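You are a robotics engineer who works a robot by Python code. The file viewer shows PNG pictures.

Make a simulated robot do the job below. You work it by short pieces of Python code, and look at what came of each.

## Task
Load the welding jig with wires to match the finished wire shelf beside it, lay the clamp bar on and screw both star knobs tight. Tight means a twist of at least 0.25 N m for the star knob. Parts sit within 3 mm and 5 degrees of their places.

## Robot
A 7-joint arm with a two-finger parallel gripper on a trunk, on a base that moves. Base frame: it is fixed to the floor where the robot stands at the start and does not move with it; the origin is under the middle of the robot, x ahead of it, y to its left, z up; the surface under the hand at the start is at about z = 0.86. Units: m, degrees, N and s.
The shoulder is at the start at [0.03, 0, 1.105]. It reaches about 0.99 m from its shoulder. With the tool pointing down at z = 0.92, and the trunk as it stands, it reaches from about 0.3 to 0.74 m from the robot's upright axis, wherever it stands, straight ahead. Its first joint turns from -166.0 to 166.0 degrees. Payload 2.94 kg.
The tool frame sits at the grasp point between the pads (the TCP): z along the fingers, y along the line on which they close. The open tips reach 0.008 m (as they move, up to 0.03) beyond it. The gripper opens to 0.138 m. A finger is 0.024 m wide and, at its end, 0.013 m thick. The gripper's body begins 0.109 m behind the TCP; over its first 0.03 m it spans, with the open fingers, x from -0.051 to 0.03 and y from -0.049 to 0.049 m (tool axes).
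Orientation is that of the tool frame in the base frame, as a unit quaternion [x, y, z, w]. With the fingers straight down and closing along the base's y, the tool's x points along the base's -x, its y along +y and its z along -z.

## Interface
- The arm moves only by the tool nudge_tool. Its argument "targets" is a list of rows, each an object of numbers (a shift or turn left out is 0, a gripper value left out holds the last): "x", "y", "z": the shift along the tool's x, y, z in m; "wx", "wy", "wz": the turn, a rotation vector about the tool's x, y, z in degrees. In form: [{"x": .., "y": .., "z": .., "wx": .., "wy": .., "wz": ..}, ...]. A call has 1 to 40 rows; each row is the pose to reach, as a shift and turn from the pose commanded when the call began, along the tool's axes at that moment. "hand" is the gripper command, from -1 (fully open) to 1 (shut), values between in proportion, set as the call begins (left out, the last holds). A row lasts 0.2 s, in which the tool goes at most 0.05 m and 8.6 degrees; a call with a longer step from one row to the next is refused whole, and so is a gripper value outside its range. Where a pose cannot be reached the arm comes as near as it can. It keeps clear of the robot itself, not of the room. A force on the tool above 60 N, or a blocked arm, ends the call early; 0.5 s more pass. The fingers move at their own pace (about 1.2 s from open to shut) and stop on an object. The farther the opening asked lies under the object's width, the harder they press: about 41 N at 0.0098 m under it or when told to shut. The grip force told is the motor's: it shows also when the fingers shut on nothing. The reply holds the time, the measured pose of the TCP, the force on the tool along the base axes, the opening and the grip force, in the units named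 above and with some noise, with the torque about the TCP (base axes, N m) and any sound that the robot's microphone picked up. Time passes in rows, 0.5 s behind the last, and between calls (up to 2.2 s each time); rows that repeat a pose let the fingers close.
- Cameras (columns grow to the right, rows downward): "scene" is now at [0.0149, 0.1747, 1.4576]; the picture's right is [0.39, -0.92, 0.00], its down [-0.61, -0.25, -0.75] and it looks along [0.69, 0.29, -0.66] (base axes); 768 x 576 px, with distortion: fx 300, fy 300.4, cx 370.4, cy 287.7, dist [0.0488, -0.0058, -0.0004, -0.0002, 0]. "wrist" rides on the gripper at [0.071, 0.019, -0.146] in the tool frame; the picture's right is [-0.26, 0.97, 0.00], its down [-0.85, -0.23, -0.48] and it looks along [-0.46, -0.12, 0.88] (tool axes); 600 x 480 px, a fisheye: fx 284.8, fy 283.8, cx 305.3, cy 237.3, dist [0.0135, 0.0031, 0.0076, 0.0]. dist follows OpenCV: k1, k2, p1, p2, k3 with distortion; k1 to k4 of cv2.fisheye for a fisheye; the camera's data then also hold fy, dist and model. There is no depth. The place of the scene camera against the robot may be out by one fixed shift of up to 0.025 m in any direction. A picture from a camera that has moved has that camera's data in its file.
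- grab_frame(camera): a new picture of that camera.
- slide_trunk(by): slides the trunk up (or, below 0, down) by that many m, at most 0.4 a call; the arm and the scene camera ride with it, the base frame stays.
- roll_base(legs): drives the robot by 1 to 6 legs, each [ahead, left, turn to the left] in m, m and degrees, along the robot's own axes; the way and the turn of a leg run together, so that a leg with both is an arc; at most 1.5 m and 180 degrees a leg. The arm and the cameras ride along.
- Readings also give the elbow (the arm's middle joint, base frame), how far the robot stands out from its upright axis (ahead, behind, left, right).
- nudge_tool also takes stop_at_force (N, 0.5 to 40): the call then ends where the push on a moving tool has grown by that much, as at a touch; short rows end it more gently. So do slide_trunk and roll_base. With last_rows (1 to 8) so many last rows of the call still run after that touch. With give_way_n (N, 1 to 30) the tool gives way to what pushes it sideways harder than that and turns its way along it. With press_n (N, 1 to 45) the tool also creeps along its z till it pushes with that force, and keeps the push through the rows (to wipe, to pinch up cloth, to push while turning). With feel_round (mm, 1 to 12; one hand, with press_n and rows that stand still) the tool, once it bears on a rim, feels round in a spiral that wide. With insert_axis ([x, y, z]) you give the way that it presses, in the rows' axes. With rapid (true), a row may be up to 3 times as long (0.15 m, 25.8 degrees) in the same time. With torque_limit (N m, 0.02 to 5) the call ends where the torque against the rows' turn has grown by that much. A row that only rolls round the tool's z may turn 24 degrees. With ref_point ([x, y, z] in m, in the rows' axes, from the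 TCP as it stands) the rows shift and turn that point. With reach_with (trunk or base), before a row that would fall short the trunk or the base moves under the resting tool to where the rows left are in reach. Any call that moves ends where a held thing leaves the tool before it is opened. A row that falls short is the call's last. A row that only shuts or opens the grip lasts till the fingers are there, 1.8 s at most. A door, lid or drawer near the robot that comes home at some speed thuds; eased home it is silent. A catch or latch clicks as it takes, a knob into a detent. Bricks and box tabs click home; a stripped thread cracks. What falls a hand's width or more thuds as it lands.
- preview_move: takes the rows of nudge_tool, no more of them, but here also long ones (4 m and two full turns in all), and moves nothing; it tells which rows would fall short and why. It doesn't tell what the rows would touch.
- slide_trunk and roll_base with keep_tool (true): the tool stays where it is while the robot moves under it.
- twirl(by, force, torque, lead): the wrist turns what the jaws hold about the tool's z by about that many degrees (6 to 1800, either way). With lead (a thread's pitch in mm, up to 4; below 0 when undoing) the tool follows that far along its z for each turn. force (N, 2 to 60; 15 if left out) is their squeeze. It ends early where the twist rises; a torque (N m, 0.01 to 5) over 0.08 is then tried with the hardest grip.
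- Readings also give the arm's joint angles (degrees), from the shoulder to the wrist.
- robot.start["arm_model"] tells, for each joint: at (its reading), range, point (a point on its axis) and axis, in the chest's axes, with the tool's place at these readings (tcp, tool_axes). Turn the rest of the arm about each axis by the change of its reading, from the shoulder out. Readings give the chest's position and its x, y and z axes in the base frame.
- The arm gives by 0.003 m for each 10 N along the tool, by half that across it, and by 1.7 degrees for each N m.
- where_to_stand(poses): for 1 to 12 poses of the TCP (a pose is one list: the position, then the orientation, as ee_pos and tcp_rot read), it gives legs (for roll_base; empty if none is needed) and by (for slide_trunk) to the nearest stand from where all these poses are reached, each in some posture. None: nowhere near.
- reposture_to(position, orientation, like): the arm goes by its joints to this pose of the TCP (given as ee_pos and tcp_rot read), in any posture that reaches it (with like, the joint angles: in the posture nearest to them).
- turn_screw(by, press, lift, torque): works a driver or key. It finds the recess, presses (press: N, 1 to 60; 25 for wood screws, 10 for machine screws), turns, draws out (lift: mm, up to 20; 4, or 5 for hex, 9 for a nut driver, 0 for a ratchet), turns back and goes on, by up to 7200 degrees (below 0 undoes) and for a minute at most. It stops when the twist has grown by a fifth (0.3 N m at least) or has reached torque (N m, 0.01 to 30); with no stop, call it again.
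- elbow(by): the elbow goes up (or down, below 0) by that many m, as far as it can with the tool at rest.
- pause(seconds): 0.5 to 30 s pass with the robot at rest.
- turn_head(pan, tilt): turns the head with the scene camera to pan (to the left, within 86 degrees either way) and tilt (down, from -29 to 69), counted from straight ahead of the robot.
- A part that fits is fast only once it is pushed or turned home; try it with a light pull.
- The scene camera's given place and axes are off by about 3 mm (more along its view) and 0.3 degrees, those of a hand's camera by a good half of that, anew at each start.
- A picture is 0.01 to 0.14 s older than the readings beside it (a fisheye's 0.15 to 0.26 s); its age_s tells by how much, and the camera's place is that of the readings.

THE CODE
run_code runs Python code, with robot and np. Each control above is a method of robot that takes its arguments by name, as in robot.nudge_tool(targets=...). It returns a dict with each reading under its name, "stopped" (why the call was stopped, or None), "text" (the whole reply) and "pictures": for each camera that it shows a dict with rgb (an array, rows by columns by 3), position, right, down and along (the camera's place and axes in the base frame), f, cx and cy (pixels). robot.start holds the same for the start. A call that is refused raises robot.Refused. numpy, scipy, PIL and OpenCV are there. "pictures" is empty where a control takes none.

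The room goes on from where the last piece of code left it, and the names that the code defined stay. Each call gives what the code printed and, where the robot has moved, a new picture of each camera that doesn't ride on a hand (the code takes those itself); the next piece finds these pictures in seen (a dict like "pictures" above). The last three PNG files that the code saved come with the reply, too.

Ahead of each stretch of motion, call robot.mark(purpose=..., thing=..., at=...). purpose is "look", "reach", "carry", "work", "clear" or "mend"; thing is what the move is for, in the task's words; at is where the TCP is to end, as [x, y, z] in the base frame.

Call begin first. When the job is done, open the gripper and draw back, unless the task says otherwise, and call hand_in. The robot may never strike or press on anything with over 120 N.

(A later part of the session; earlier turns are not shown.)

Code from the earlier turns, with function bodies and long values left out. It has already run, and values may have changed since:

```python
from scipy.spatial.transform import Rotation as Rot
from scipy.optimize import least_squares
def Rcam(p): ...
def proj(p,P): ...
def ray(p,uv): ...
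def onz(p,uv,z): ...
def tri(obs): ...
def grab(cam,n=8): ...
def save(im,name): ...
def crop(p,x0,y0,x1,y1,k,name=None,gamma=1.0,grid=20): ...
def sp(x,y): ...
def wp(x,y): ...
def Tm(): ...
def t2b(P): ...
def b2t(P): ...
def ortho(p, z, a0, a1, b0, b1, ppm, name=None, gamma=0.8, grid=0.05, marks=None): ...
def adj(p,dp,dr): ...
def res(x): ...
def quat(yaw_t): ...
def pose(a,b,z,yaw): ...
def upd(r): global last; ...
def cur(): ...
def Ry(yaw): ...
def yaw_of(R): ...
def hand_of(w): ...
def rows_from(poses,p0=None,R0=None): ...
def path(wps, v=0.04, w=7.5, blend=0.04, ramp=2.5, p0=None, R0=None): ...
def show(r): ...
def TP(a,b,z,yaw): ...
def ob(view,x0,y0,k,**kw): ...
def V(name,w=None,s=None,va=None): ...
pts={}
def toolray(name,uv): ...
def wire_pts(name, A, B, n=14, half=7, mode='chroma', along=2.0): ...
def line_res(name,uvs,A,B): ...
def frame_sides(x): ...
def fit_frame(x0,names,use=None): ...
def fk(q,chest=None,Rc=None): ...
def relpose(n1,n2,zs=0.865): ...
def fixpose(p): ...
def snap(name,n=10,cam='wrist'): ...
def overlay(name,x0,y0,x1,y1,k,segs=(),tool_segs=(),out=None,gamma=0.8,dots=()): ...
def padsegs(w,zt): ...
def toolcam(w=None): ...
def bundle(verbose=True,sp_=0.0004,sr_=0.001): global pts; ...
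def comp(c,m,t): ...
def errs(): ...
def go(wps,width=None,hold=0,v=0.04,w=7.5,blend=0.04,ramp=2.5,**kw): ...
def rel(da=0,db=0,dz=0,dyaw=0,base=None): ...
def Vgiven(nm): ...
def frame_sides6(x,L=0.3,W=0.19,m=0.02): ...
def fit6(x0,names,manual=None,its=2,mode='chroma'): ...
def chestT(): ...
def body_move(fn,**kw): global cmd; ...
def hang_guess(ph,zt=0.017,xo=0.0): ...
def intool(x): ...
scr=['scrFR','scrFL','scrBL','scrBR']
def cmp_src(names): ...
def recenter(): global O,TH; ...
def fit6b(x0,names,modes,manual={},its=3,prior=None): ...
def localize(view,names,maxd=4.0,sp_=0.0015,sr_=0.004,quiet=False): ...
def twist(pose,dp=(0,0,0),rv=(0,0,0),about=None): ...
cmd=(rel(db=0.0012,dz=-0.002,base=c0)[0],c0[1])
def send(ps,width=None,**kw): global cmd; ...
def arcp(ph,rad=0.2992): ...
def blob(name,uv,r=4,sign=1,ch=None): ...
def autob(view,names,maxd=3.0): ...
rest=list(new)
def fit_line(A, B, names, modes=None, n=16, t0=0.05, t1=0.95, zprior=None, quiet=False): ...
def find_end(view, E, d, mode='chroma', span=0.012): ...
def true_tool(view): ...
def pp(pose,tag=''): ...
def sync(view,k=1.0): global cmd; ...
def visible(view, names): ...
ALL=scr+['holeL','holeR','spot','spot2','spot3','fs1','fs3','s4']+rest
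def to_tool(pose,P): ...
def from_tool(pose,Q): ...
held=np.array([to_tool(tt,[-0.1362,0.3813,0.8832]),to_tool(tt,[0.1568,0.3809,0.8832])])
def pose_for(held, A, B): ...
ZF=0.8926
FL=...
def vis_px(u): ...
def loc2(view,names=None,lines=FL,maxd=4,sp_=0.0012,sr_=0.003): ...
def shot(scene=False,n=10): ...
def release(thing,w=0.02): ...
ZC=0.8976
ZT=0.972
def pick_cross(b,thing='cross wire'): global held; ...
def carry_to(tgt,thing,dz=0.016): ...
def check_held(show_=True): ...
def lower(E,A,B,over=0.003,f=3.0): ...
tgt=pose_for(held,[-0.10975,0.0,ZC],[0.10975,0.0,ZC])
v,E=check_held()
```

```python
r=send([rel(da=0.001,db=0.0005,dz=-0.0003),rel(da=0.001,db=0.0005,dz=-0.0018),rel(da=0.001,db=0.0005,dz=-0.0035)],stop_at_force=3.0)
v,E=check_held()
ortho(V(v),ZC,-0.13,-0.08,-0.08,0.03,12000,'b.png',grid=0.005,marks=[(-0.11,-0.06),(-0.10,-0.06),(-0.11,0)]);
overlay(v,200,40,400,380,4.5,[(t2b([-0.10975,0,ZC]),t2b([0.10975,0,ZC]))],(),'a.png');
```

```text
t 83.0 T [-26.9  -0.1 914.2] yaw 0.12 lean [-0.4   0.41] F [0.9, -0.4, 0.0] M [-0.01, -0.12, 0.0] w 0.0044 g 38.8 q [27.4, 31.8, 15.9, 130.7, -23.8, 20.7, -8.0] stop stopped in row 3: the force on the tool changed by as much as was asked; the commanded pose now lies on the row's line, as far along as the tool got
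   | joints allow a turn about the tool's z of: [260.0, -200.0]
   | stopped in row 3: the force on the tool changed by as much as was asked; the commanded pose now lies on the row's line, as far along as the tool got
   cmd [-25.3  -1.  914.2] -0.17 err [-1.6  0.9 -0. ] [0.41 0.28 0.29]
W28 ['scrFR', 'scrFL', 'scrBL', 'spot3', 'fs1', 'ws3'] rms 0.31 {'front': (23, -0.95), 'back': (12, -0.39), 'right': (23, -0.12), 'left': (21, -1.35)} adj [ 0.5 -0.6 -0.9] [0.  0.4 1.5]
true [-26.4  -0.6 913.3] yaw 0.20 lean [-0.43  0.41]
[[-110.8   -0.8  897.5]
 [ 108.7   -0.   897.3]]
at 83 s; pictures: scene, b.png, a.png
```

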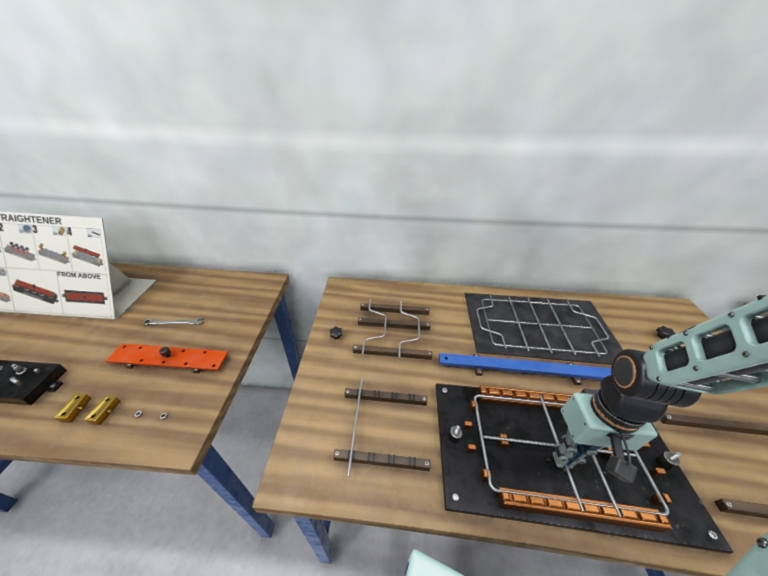

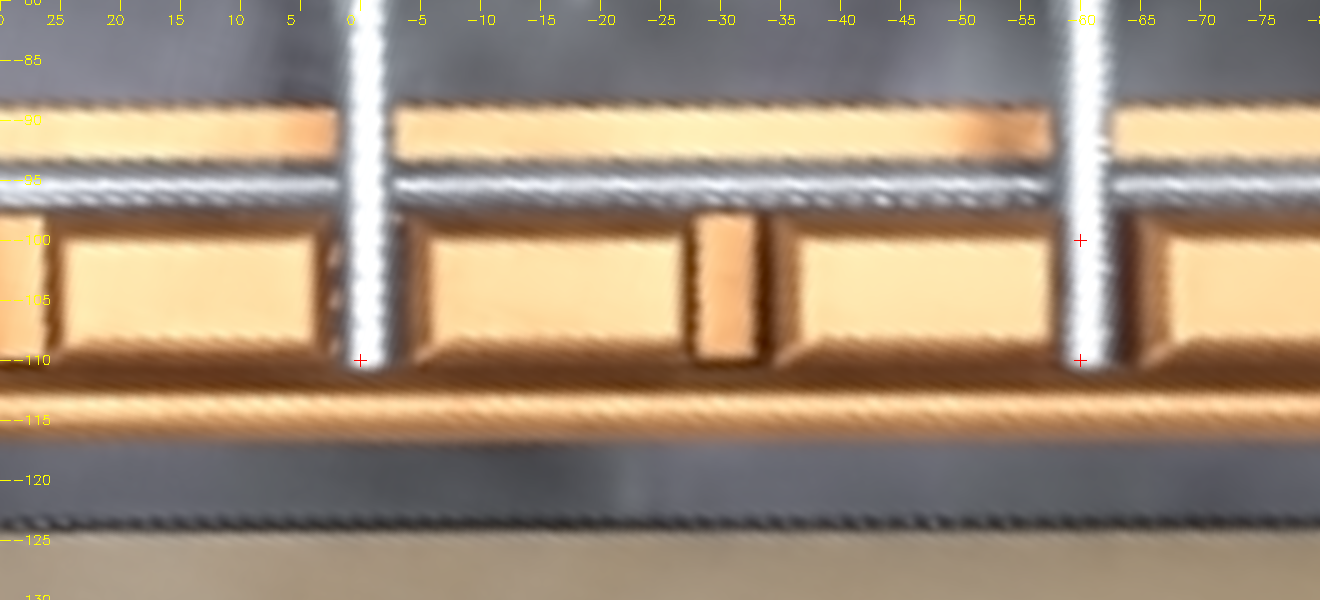

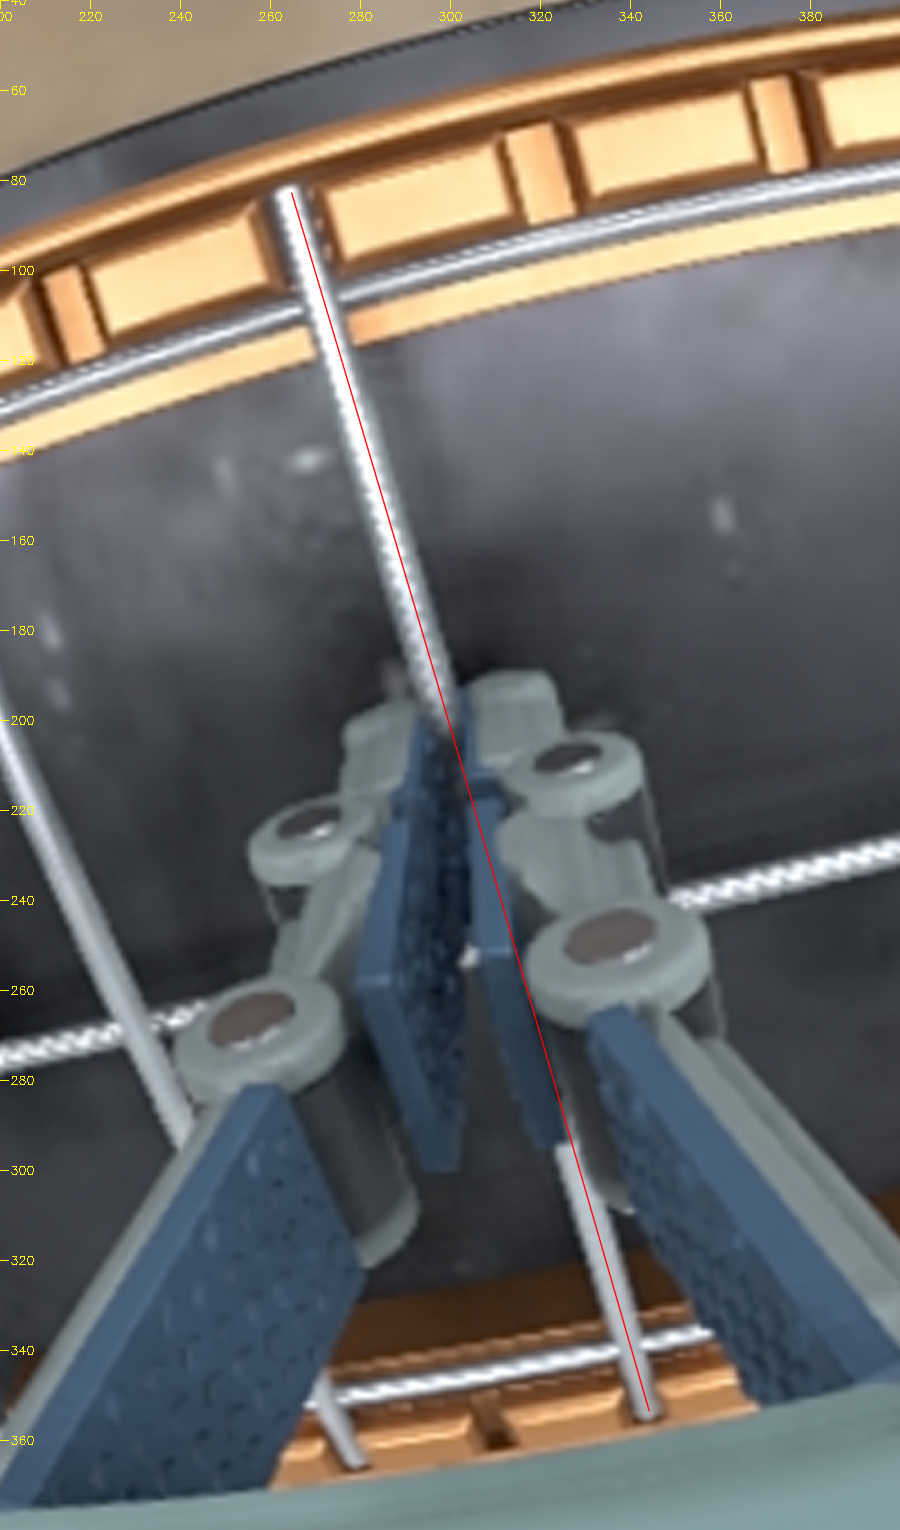

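```python
release('cross wire')
sync(v,0.5)
pick_cross(0.4232)
held[:,0]+=0.0006
tgt=pose_for(held,[-0.1097,0.0597,ZC],[0.1098,0.0597,ZC]); pp(tgt,'target')
carry_to(tgt,'cross wire')
v,E=check_held()
overlay(v,0,0,600,400,2.5,[(t2b(E[0]),t2b(E[1]))],(),'a.png',dots=[pts[k] for k in visible(v,ALL)]);
ortho(V(v),ZC,-0.13,-0.08,-0.01,0.11,12000,'b.png',grid=0.005,marks=[(-0.11,0.06),(-0.10,0.06),(-0.11,0)]);
```

```text
t 83.8 T [-27.2   0.1 914.1] yaw 0.12 lean [-0.4   0.41] F [0.7, -0.5, -0.3] M [0.01, -0.04, -0.02] w 0.02 g 0.0 q [27.4, 31.8, 15.9, 130.7, -23.9, 20.6, -8.0] stop None
   | mean force: [-0.03, -0.21, -0.08]
   | joints allow a turn about the tool's z of: [260.0, -200.0]
   cmd [-25.3  -1.  914.2] -0.17 err [-1.9  1.1 -0.1] [0.41 0.28 0.29]
cmd  [-25.3  -1.  914.2] yaw -0.17 lean [-0.13  0.  ]
true [-26.4  -0.6 913.3] yaw 0.20 lean [-0.43  0.41]
t 87.7 T [-10.8 422.1 899.1] yaw 0.01 lean [ 0.21 -0.15] F [-0.2, 0.2, 0.1] M [-0.01, -0.02, 0.0] w 0.02 g 0.0 q [-39.5, 38.3, 16.9, 120.9, -26.2, 24.3, 60.4] stop None
   | joints allow a turn about the tool's z of: [190.0, -270.0]
   cmd [-11.7 423.2 901.2] -0.1 err [ 0.9 -1.1 -2.1] [-0.15 -0.21  0.11]
t 89.0 T [-10.7 422.  899. ] yaw 0.01 lean [ 0.21 -0.15] F [-0.4, -0.7, 0.0] M [-0.03, 0.02, 0.03] w 0.0046 g 38.5 q [-39.5, 38.3, 16.9, 120.9, -26.2, 24.3, 60.4] stop None
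   | mean force: [0.0, -0.07, 0.03]
   | joints allow a turn about the tool's z of: [190.0, -270.0]
   cmd [-11.7 423.2 901.2] -0.1 err [ 1.  -1.2 -2.2] [-0.15 -0.21  0.11]
W29 ['scrFL', 'ws1', 'ws2'] rms 0.09 adj [-0.3  0.3  0.5] [-0.  -0.2  0.4]
true [-10.9 422.3 899.5] yaw 0.03 lean [ 0.22 -0.15]
ends [-0.10013221  0.4232      0.8832    ] [0.12285602 0.4232     0.8832    ]
[[  88.7    0.9   16. ]
 [-130.8    0.8   16.8]]
target [-20.5  59.7 913.9] yaw 0.00 lean [0.22 0.  ]
t 92.9 T [-19.9  60.9 928.5] yaw 0.01 lean [ 0.21 -0.15] F [-0.3, 0.6, -1.0] M [0.0, 0.03, -0.03] w 0.0046 g 38.3 q [17.9, 27.5, 15.9, 134.9, -22.3, 19.7, 0.8] stop None
   | mean force: [0.15, -0.29, -0.62]
   | joints allow a turn about the tool's z of: [250.0, -220.0]
   cmd [-20.5  59.7 929.9] 0.0 err [ 0.6  1.2 -1.4] [-0.15  0.01  0.01]
W30 ['scrFR', 'scrFL', 'scrBL', 'fs1', 's4', 'ws1', 'ws3'] rms 0.49 {'front': (23, -0.98), 'back': (10, -0.16), 'right': (23, 0.22), 'left': (20, -1.32)} adj [ 1.7 -1.7  0.4] [2.  4.5 2.1]
true [-18.8  59.6 928.5] yaw 0.13 lean [-0.05 -0.04]
[[-108.    59.4  912.6]
 [ 111.5   59.9  911.6]]
at 93 s; pictures: scene, a.png, b.png
```

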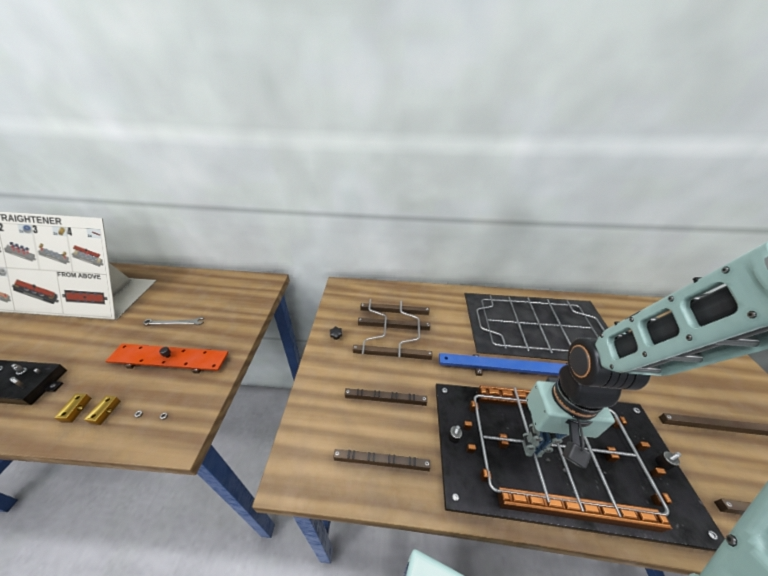

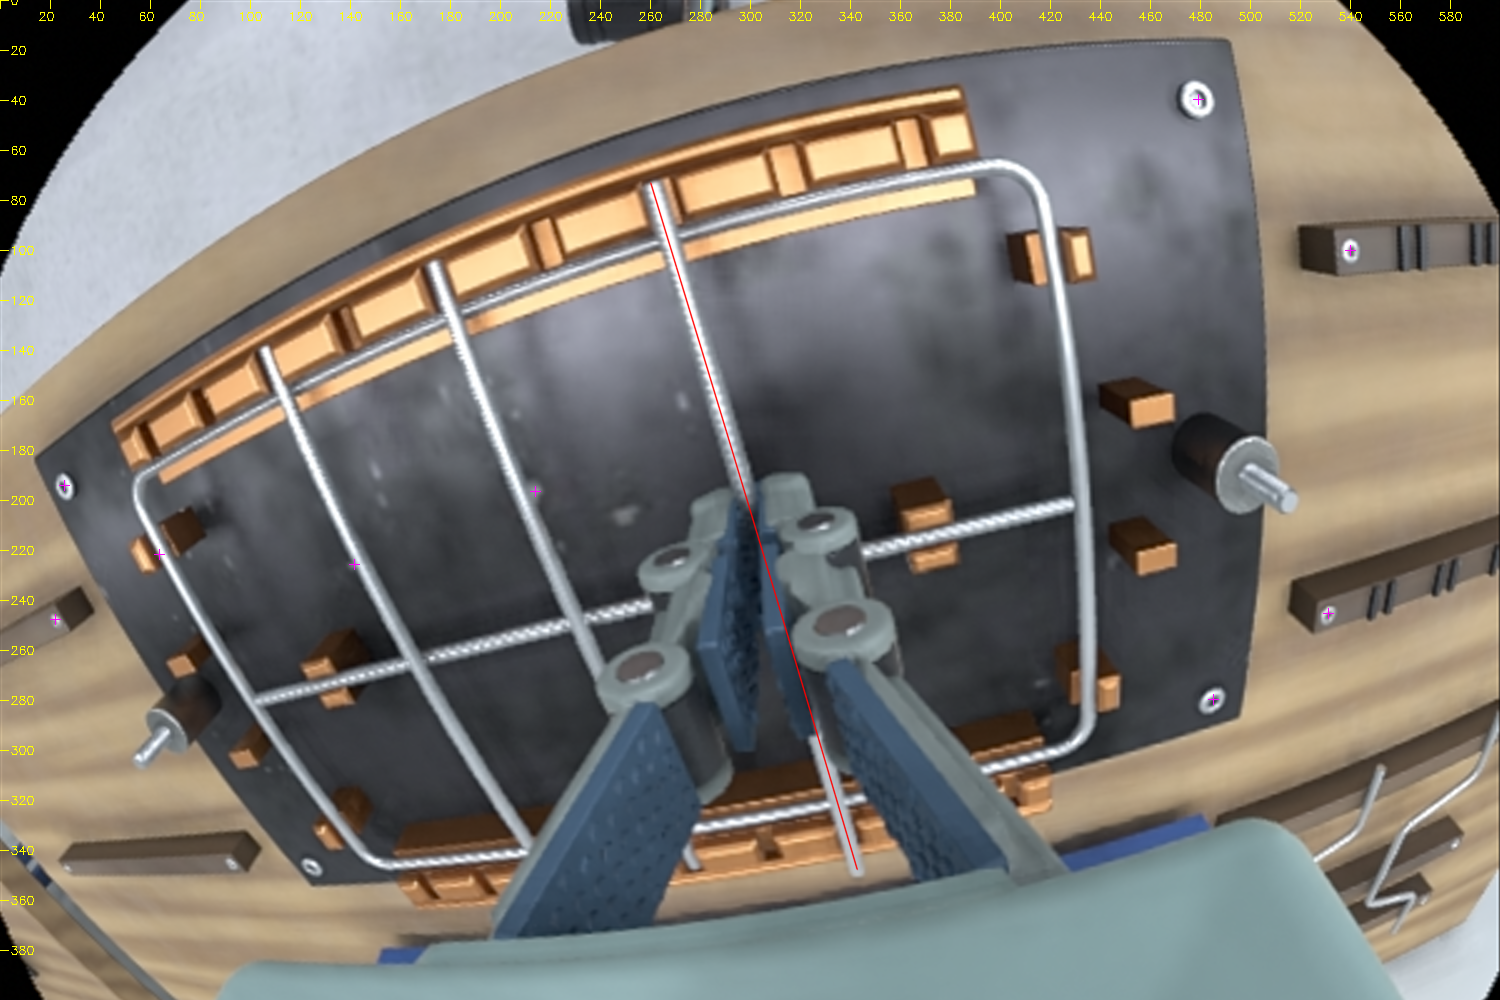

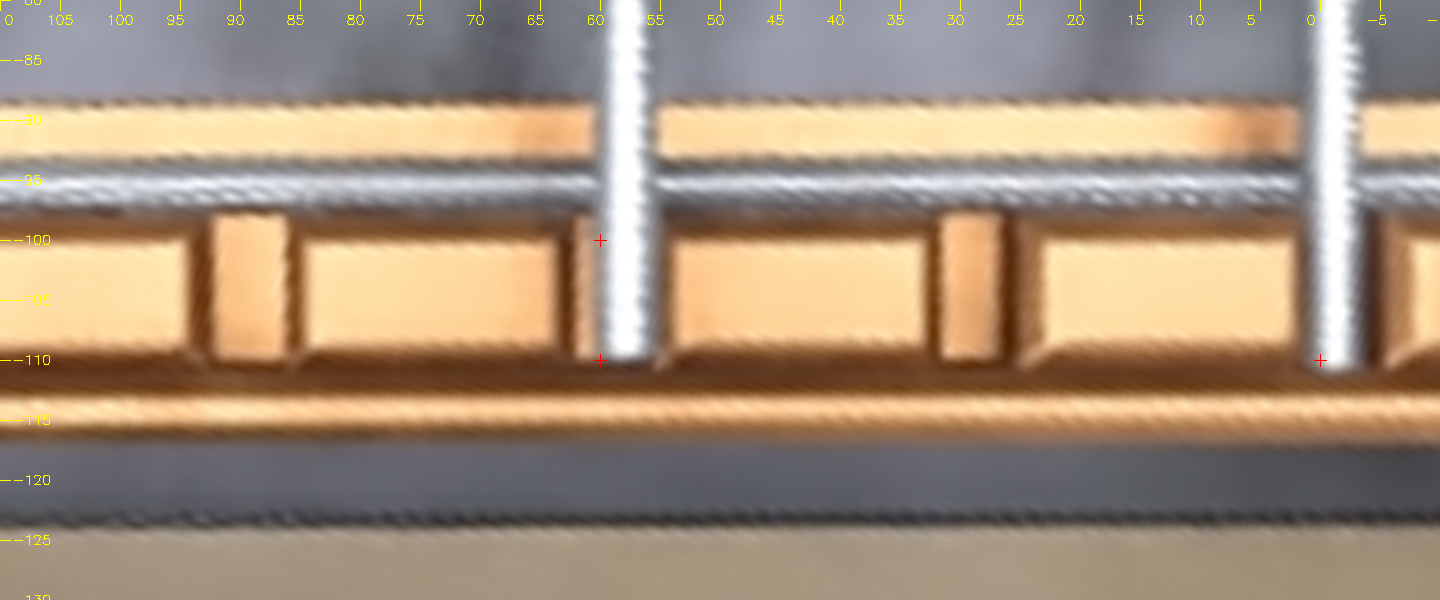

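```python
lower(E,[-0.1094,0.0591,ZC],[0.1101,0.0593,ZC])
FL['left']=([-0.078,0.151,ZF],[0.078,0.151,ZF]); FL['right']=([-0.078,-0.1493,ZF],[0.078,-0.1493,ZF]); FL['front']=([-0.0954,-0.125,ZF],[-0.0954,0.125,ZF])
ALL=scr+['holeL','holeR','fs1','fs3']+rest
v,E=check_held()
overlay(v,200,40,400,380,4.5,[(t2b([-0.10975,0.06,ZC]),t2b([0.10975,0.06,ZC]))],(),'a.png');
ortho(V(v),ZC,-0.13,-0.08,-0.01,0.11,12000,'b.png',grid=0.005,marks=[(-0.11,0.06),(-0.10,0.06),(-0.11,0)]);
```

```text
correction [ -1.4  -0.4 -14.5] [ 0.   -0.27 -0.07]
t 94.8 T [-22.6  60.5 914.8] yaw -0.11 lean [ 0.57 -0.08] F [0.2, 0.8, 1.0] M [-0.01, 0.08, 0.02] w 0.0046 g 38.7 q [16.2, 29.6, 13.7, 135.4, -23.8, 16.6, 1.9] stop stopped in row 6: the force on the tool changed by as much as was asked; the commanded pose now lies on the row's line, as far along as the tool got
   | joints allow a turn about the tool's z of: [260.0, -220.0]
   | stopped in row 6: the force on the tool changed by as much as was asked; the commanded pose now lies on the row's line, as far along as the tool got
   cmd [-22.   59.3 914.8] -0.07 err [-0.6  1.2 -0. ] [-0.08 -0.08 -0.03]
W31 ['scrFR', 'scrFL', 'scrBL', 'fs1', 'ws1', 'ws3'] rms 0.21 {'front': (22, -0.68), 'back': (9, -0.26), 'right': (23, 0.36), 'left': (20, -0.52)} adj [ 1.3 -0.8 -0.7] [0.9 3.1 2.6]
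true [-21.7  60.  913.9] yaw 0.04 lean [ 0.39 -0.03]
[[-110.9   59.9  897.3]
 [ 108.6   60.1  897.9]]
at 95 s; pictures: scene, a.png, b.png
```

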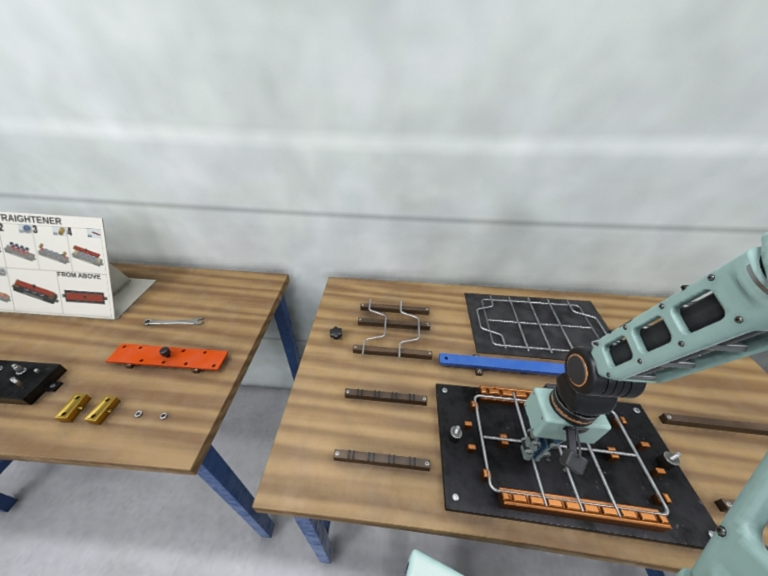

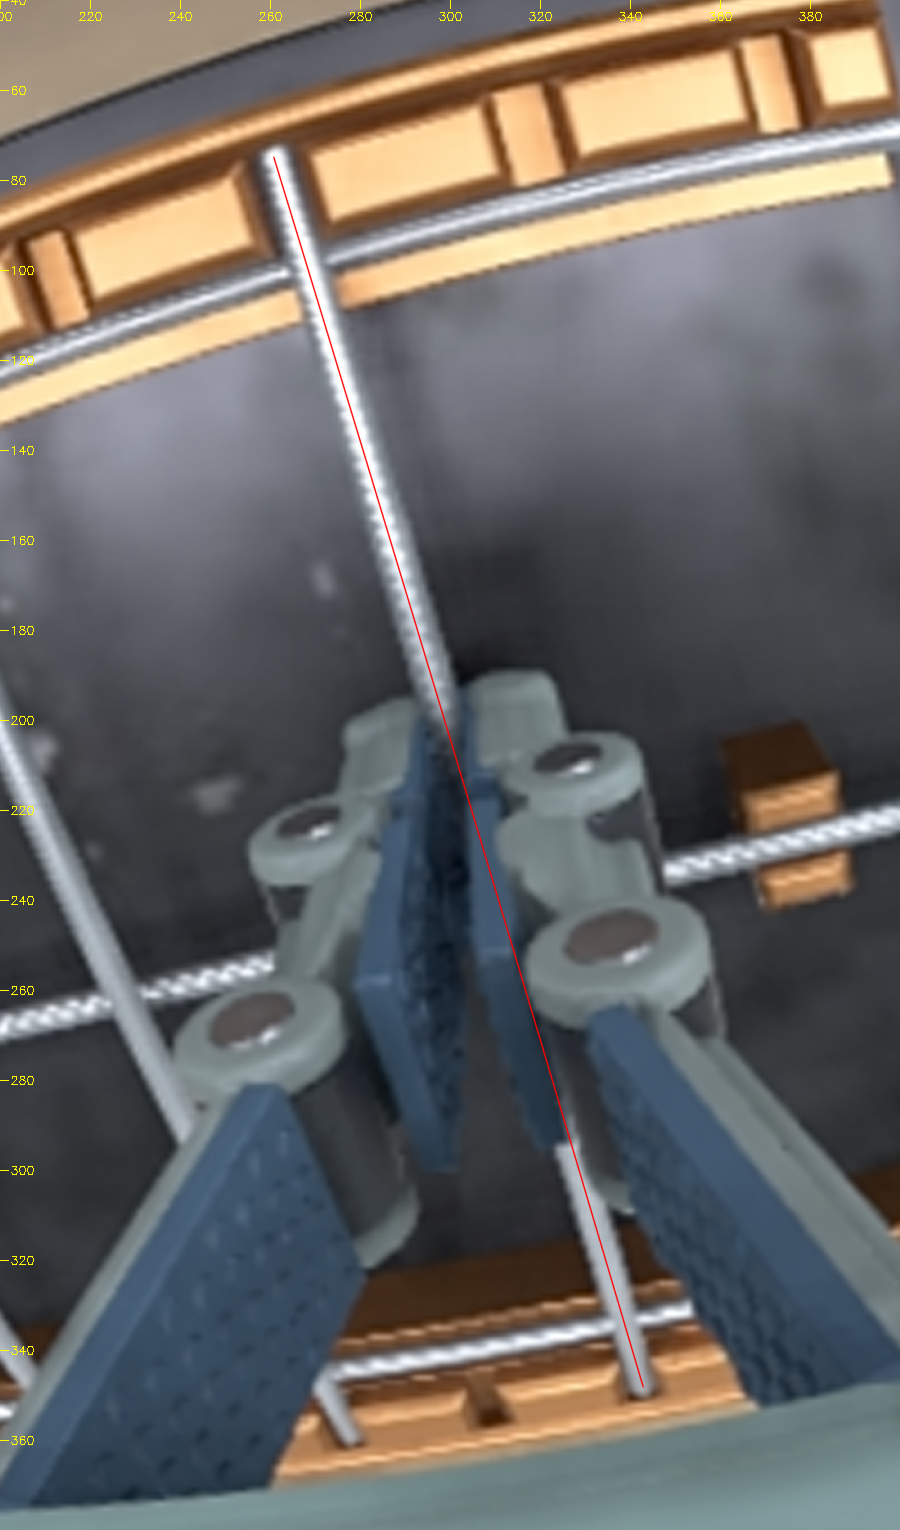

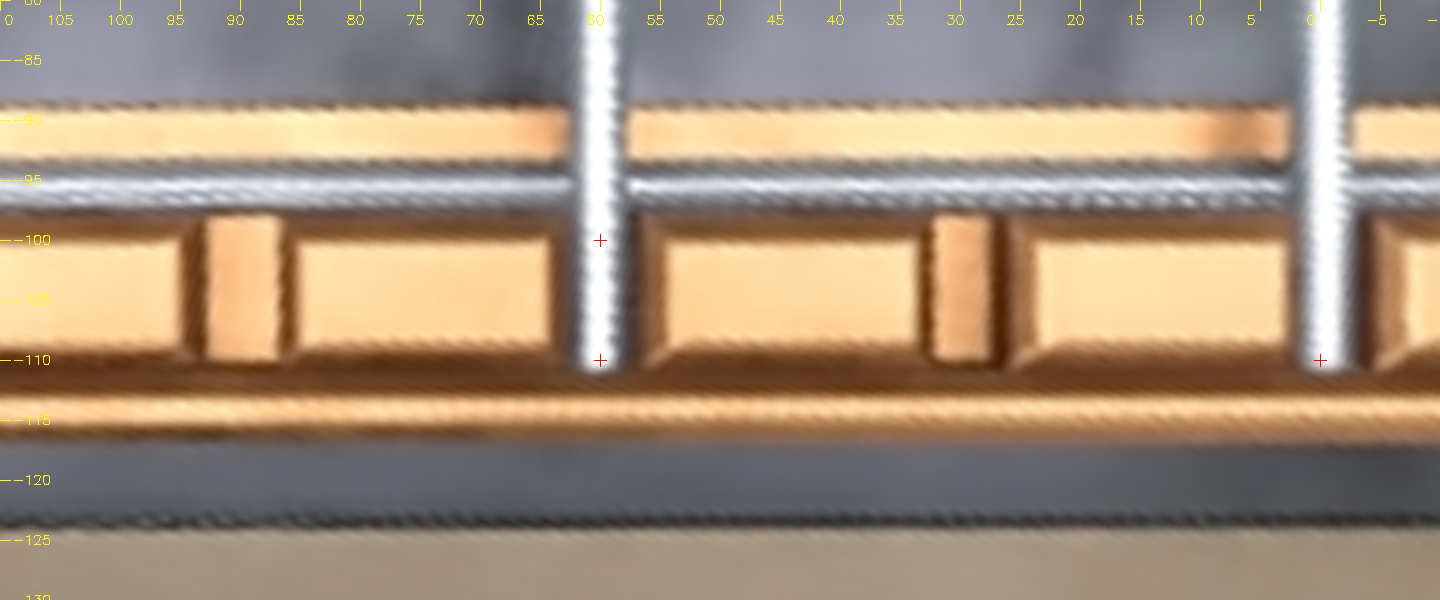

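```python
HV=['W11','W12','W14','W17','S17','S20','S26']
HD={}
for nm,bl in (('h1',0.3296),('h2',0.4296)):
    vs=[x for x in HV if not(nm=='h1' and x in('W17','S17'))]
    print(nm)
    l1=fit_line([0.194,bl,0.884],[0.236,bl,0.884],vs,n=8,zprior=0.003); l2=fit_line([0.368,bl,0.884],[0.408,bl,0.884],vs,n=8,zprior=0.003); bw=fit_line([0.27,bl-0.055,0.884],[0.334,bl-0.055,0.884],vs,n=10,zprior=0.003)
    print([[round(float(find_end(x,E,dd,span=0.01)[0])*1000,1) for x in vs] for E,dd in (([0.191,l1[0][1],0.884],[-1,0,0]),([0.411,l2[1][1],0.884],[1,0,0]))])
    HD[nm]=(l1,l2,bw)
release('cross wire')
sync(v,0.5)
g=TP(0.2955,0.2746,0.9055,0)
robot.mark(purpose='reach',thing='handle wire',at=list(g[0]))
ps=path([(np.r_[cmd[0][:2],ZT],cmd[1]),(np.r_[g[0][:2],ZT-0.005],g[1]),g],0.038,7.8,0.03,2,*cmd); pv=robot.preview_move(targets=rows_from(ps,*cmd))['text']; print(pv)
assert pv.startswith('every')
send(ps+[ps[-1]]*2,width=0.02)
v=shot(True); localize(v,visible(v,ALL),4); tt=true_tool(v); pp(tt,'true')
overlay(v,0,0,600,400,2.5,[(t2b(a),t2b(b)) for h in HD.values() for a,b in h],padsegs(0.02,0.028),'a.png',dots=[pts[k] for k in visible(v,ALL)]);
```

```text
h1
line [194.  330.4 884.1] [236.  329.1 883.9] {'W11': (8, 0.05), 'W12': (8, 0.1), 'W14': (8, 0.08), 'S20': (7, 0.04), 'S26': (7, 0.06)}
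line [368.  329.7 884.4] [408.  330.3 883. ] {'W11': (8, 0.02), 'W12': (8, 0.04), 'W14': (8, 0.04), 'S20': (8, 0.02), 'S26': (8, 0.05)}
line [270.  275.2 883.2] [334.  275.2 883.7] {'W11': (10, 0.05), 'W12': (10, 0.04), 'W14': (10, 0.04), 'S20': (9, 0.04), 'S26': (9, 0.05)}
[[190.3, 190.5, 190.2, 190.2, 190.3], [411.7, 411.4, 411.4, 411.6, 411.5]]
h2
line [194.  429.5 885.3] [236.  429.6 883.3] {'W11': (8, 0.08), 'W12': (8, 0.05), 'W14': (8, 0.02), 'W17': (8, 0.11), 'S17': (7, 0.03), 'S20': (7, 0.05), 'S26': (8, 0.07)}
line [368.  429.1 885. ] [408.  430.  883.7] {'W11': (7, 0.08), 'W12': (7, 0.02), 'W14': (4, 0.04), 'W17': (8, 0.1), 'S17': (8, 0.02), 'S20': (8, 0.07), 'S26': (8, 0.09)}
line [270.  374.6 884.2] [334.  375.1 883.9] {'W11': (10, 0.04), 'W12': (10, 0.05), 'W14': (10, 0.05), 'W17': (5, 0.03), 'S17': (9, 0.11), 'S20': (9, 0.04), 'S26': (9, 0.05)}
[[190.6, 190.5, 190.0, 190.1, 190.3, 190.4, 190.4], [411.8, 411.9, 412.2, 411.8, 411.6, 412.0, 411.5]]
t 95.6 T [-22.6  60.5 914.8] yaw -0.11 lean [ 0.45 -0.07] F [0.7, 0.2, 0.5] M [-0.01, 0.0, -0.01] w 0.0197 g 0.0 q [16.2, 29.6, 13.7, 135.4, -23.8, 16.6, 1.9] stop None
   | mean force: [0.21, -0.34, 0.16]
   | joints allow a turn about the tool's z of: [260.0, -220.0]
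   cmd [-22.   59.3 914.8] -0.07 err [-0.6  1.2 -0. ] [-0.07  0.04 -0.03]
cmd  [-22.   59.3 914.8] yaw -0.07 lean [ 0.49 -0.  ]
true [-21.7  60.  913.9] yaw 0.04 lean [ 0.39 -0.03]
every row is in reach
t 99.3 T [295.4 275.  904.8] yaw 0.01 lean [-0.03 -0.23] F [0.7, 0.2, 0.0] M [0.03, 0.0, -0.03] w 0.0197 g 0.0 q [-15.9, 63.4, 19.3, 63.9, -21.1, 55.9, 20.3] stop None
   | mean force: [-0.16, 0.27, -0.37]
   | joints allow a turn about the tool's z of: [180.0, -210.0]
   cmd [295.5 274.6 905.5] 0.0 err [-0.1  0.4 -0.7] [-0.23  0.03  0.01]
W32 ['holeL', 'hs1', 'hs2', 'hs4', 'hs6'] rms 0.36 adj [-1.5 -0.1  1.1] [4.  1.7 0.5]
true [293.7 275.5 905.7] yaw 0.04 lean [-0.13  0.  ]
at 99 s; pictures: scene, a.png
```

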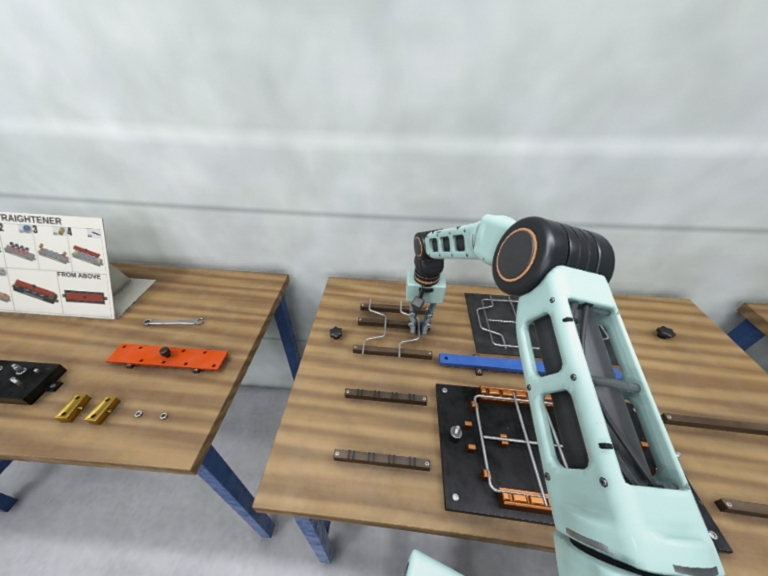

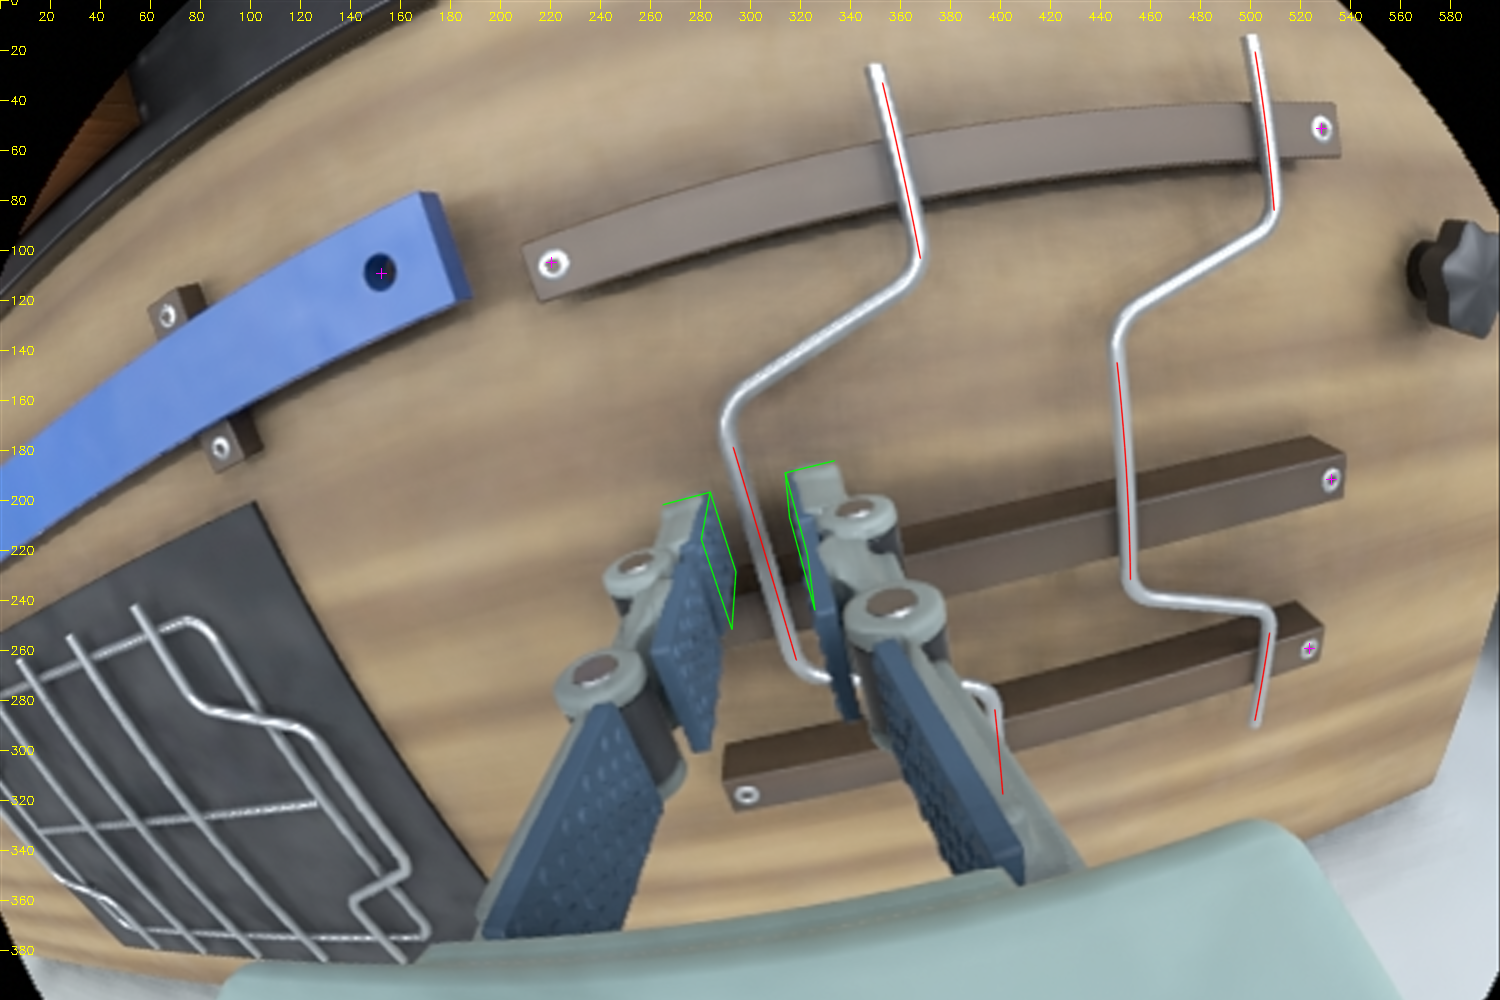

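```python
def handle_pts(ac,bl,z): return np.array([[ac-0.10975,bl,z],[ac+0.10975,bl,z],[ac-0.032,bl-0.055,z],[ac+0.032,bl-0.055,z],[ac-0.068,bl,z],[ac+0.068,bl,z]])
def handle_close(bl):
    global hh
    v=shot(); localize(v,visible(v,ALL),3); tt=true_tool(v); pp(tt,'true')
    P=handle_pts(0.301,bl,0.8838)
    bw=fit_line(P[2],P[2]+[0.02,0,0],[v],n=6,zprior=0.0002,t0=0,t1=0.5); lg=fit_line(P[0],P[4],[v],n=8,zprior=0.0002,t0=0.1,t1=0.9)
    e=find_end(v,lg[0],[-1,0,0],span=0.008); print('near end',e)
    hh=np.array([to_tool(tt,q) for q in P]); print((hh*1000).round(1)); return v,tt,bw,lg,e
send([rel(db=-0.0006,dz=-0.0007)]*4,hand=1.0)
v,tt,bw,lg,e=handle_close(0.3298)
overlay(v,260,0,440,340,4.5,[(t2b(a),t2b(b)) for a,b in [from_tool(tt,hh[[0,4]]),from_tool(tt,hh[[2,3]]),from_tool(tt,hh[[5,1]])]],padsegs(0.0046,0.027),'a.png');
```

```text
t 100.9 T [294.8 274.4 905.4] yaw 0.01 lean [ 0.08 -0.24] F [0.9, 0.7, 2.6] M [0.03, -0.02, -0.01] w 0.0047 g 38.8 q [-15.9, 63.5, 19.2, 63.7, -21.1, 55.9, 20.2] stop None
   | mean force: [1.07, -0.29, 2.31]
   | joints allow a turn about the tool's z of: [180.0, -210.0]
   cmd [295.5 274.  904.8] 0.0 err [-0.7  0.4  0.6] [-0.24 -0.08  0.01]
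W33 ['holeL', 'hs1', 'hs2', 'hs4', 'hs6'] rms 0.35 adj [-0.3  0.   0.2] [4.5 0.7 0.3]
true [294.4 275.1 905.5] yaw 0.02 lean [0.04 0.01]
line [269.  275.3 883.8] [289.  274.9 883.8] {'W33': (6, 0.03)}
line [191.2 331.4 883.8] [233.  331.  883.8] {'W33': (8, 0.11)}
near end [0.19048797 0.33136176 0.8838    ]
[[ 103.2   54.8   21.6]
 [-116.3   54.7   21.8]
 [  25.5   -0.3   21.7]
 [ -38.5   -0.3   21.7]
 [  61.4   54.7   21.6]
 [ -74.6   54.7   21.7]]
at 101 s; pictures: scene, a.png
```

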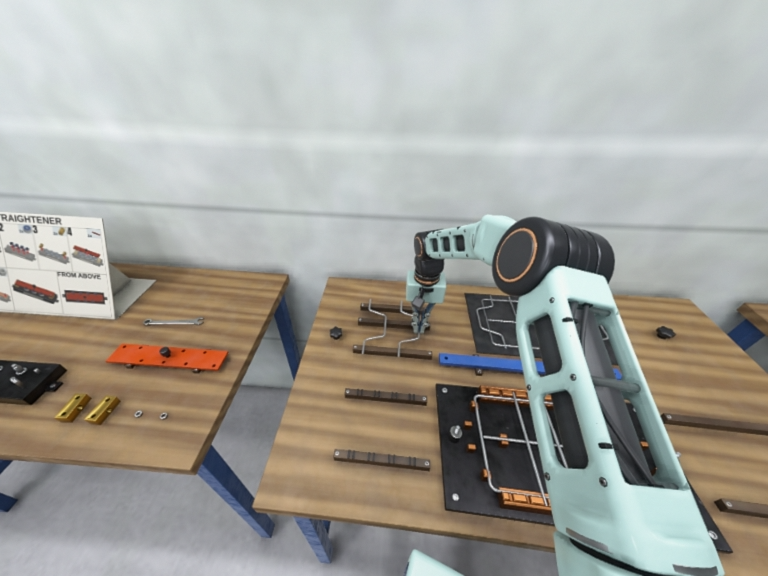

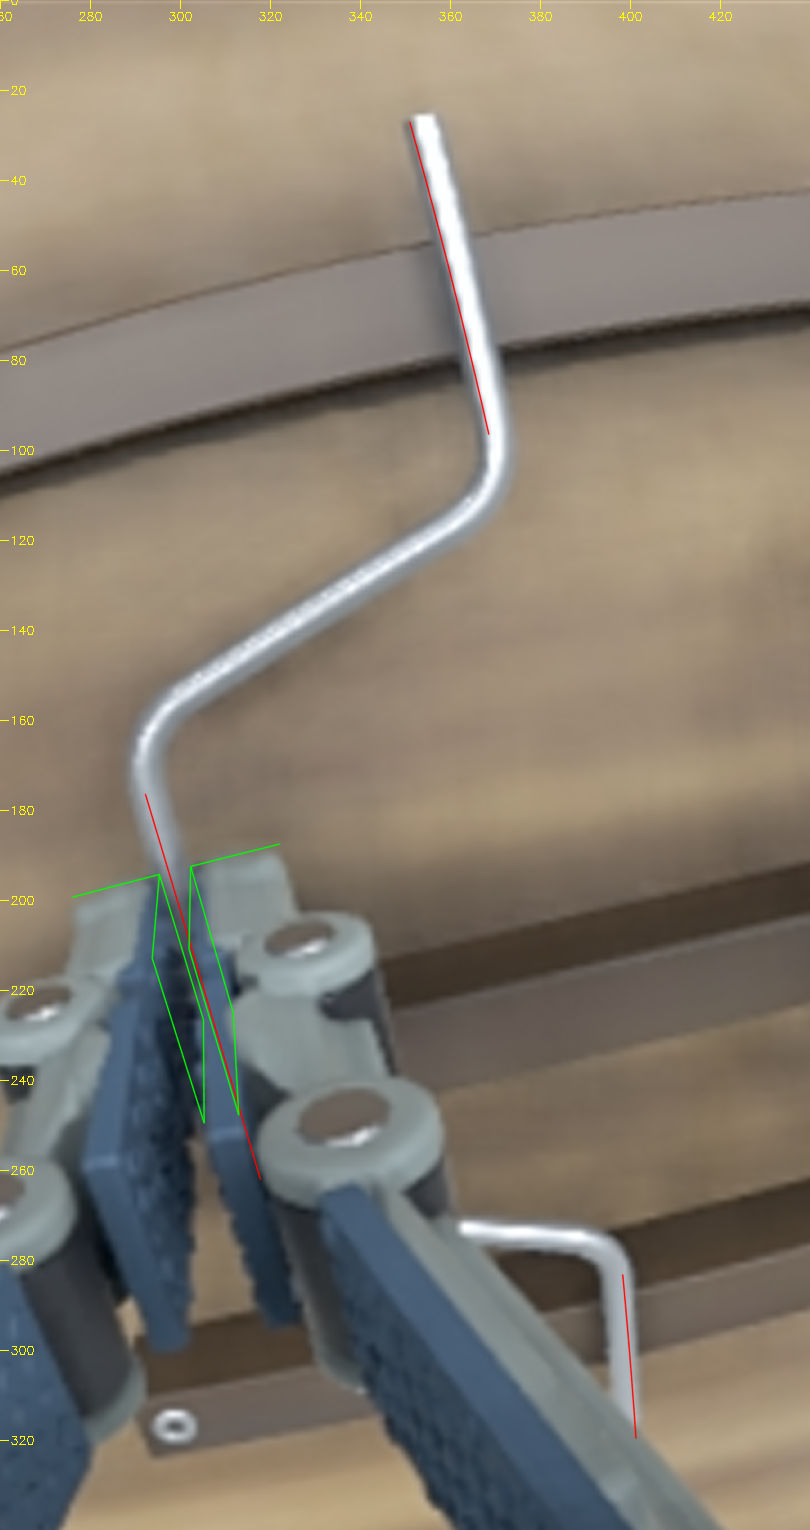

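```python
def handle_fit(v,sv,hh0,modes,half=7):
    # rigid fit of the held handle (tool axes) to the legs and bow in the pictures
    tt=true_tool(v); c=hh0[2:4].mean(0)
    def model(x): return Rot.from_rotvec(x[3:]).apply(hh0-c)+c+x[:3]
    def segs(x):
        P=t2b(from_tool(tt,model(x))); return dict(near=(P[0]+(P[4]-P[0])*0.08,P[4]),far=(P[5],P[5]+(P[1]-P[5])*0.92),bow=(P[2],P[3]))
    x=np.zeros(6)
    for it in range(2):
        M={}
        for (vv,k),(md,t0,t1) in modes.items():
            vv=v if vv=='W' else sv; A,B=segs(x)[k]
            m=wire_pts(vv,A+(B-A)*t0,A+(B-A)*t1,n=8,half=half if vv==v else 4,mode=md,along=1.0)
            if len(m)>1: M[(vv,k)]=np.array([q[0] for q in m])
        f=lambda x:np.concatenate([line_res(vv,m,*segs(x)[k])*(0.6 if vv==sv else 1) for (vv,k),m in M.items()]+[x[:3]/[0.0001,0.0003,0.001]*0.3,x[3:]/[0.08,0.006,0.02]*0.3])
        x=least_squares(f,x,loss='soft_l1',f_scale=0.3,x_scale=0.001).x
    print({k:(len(m),round(float(np.median(line_res(k[0],m,*segs(x)[k[1]]))),2)) for k,m in M.items()},'shift',(x[:3]*1000).round(1),'turn',np.degrees(x[3:]).round(2))
    return model(x)
hh=handle_fit(v,None,hh,{('W','near'):('chroma',0,1),('W','far'):('gray',0.05,0.6),('W','bow'):('chroma',0,0.15)}); hh[:,0]+=0.0004; print((hh*1000).round(1))
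def handle_target(hh,side,lean=8.0):
    f=np.radians(lean); s=side  # -1: right end, +1: left end (turned half round)
    P=np.array([[s*0.10975,s*0.12,ZC],[-s*0.10975,s*0.12,ZC],[s*0.032,s*(0.12+0.055*np.cos(f)),ZC+0.055*np.sin(f)],[-s*0.032,s*(0.12+0.055*np.cos(f)),ZC+0.055*np.sin(f)]])
    Pb=t2b(P); H=hh[:4]; R=Rot.align_vectors(Pb-Pb.mean(0),H-H.mean(0))[0]
    return (Pb[:2].mean(0)-R.apply(H[:2].mean(0)),R)
tgt=handle_target(hh,-1); pp(tgt,'target')
ZT=0.985
carry_to(tgt,'handle wire',dz=0.015)
v=shot(True); loc2(v); tt=true_tool(v); pp(tt,'true'); E=from_tool(tt,hh); print((E*1000).round(1))
hs=lambda E:[(t2b(E[i]),t2b(E[j])) for i,j in ((0,4),(2,3),(5,1))]
overlay(v,0,0,600,400,2.5,hs(E),(),'a.png',dots=[pts[k] for k in visible(v,ALL)]);
overlay('S'+v[1:],540,370,720,530,8,hs(E),(),'b.png');
```

```text
{('W33', 'near'): (8, 0.01), ('W33', 'far'): (8, -0.01), ('W33', 'bow'): (8, -0.0)} shift [ 0.  -0.  -0.1] turn [-0.79  0.02  0.86]
[[ 102.8   56.4   20.7]
 [-116.7   53.    21. ]
 [  25.9    0.2   21.6]
 [ -38.1   -0.8   21.6]
 [  61.    55.7   20.8]
 [ -75.    53.6   20.9]]
target [  -6.2 -171.   926.6] yaw 0.89 lean [ 0.07 -8.75]
t 105.8 T [  -7.6 -168.6  940.7] yaw 0.62 lean [ 0.17 -8.56] F [-0.6, -0.4, -0.1] M [-0.01, -0.02, -0.01] w 0.0047 g 38.8 q [34.5, 35.4, 9.9, 113.5, -26.2, 27.8, -21.1] stop None
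   | mean force: [-0.28, 0.26, -0.2]
   | joints allow a turn about the tool's z of: [270.0, -180.0]
   cmd [  -6.2 -171.   941.6] 0.89 err [-1.5  2.3 -0.9] [ 0.19 -0.14 -0.25]
W34 ['scrFR', 'fs1'] rms 0.06 {'front': (11, -0.08), 'back': (16, -0.0), 'right': (8, -0.07)} adj [ 0.2 -1.2 -0.4] [-0.4 -0.3 -1.7]
true [  -7.5 -169.9  940.3] yaw 0.52 lean [ 0.17 -8.58]
[[-110.6 -118.3  911.3]
 [ 108.8 -119.6  911.9]
 [ -33.2 -173.2  919. ]
 [  30.7 -173.6  919.1]
 [ -68.9 -118.5  911.4]
 [  67.1 -119.4  911.7]]
at 106 s; pictures: scene, a.png, b.png
```

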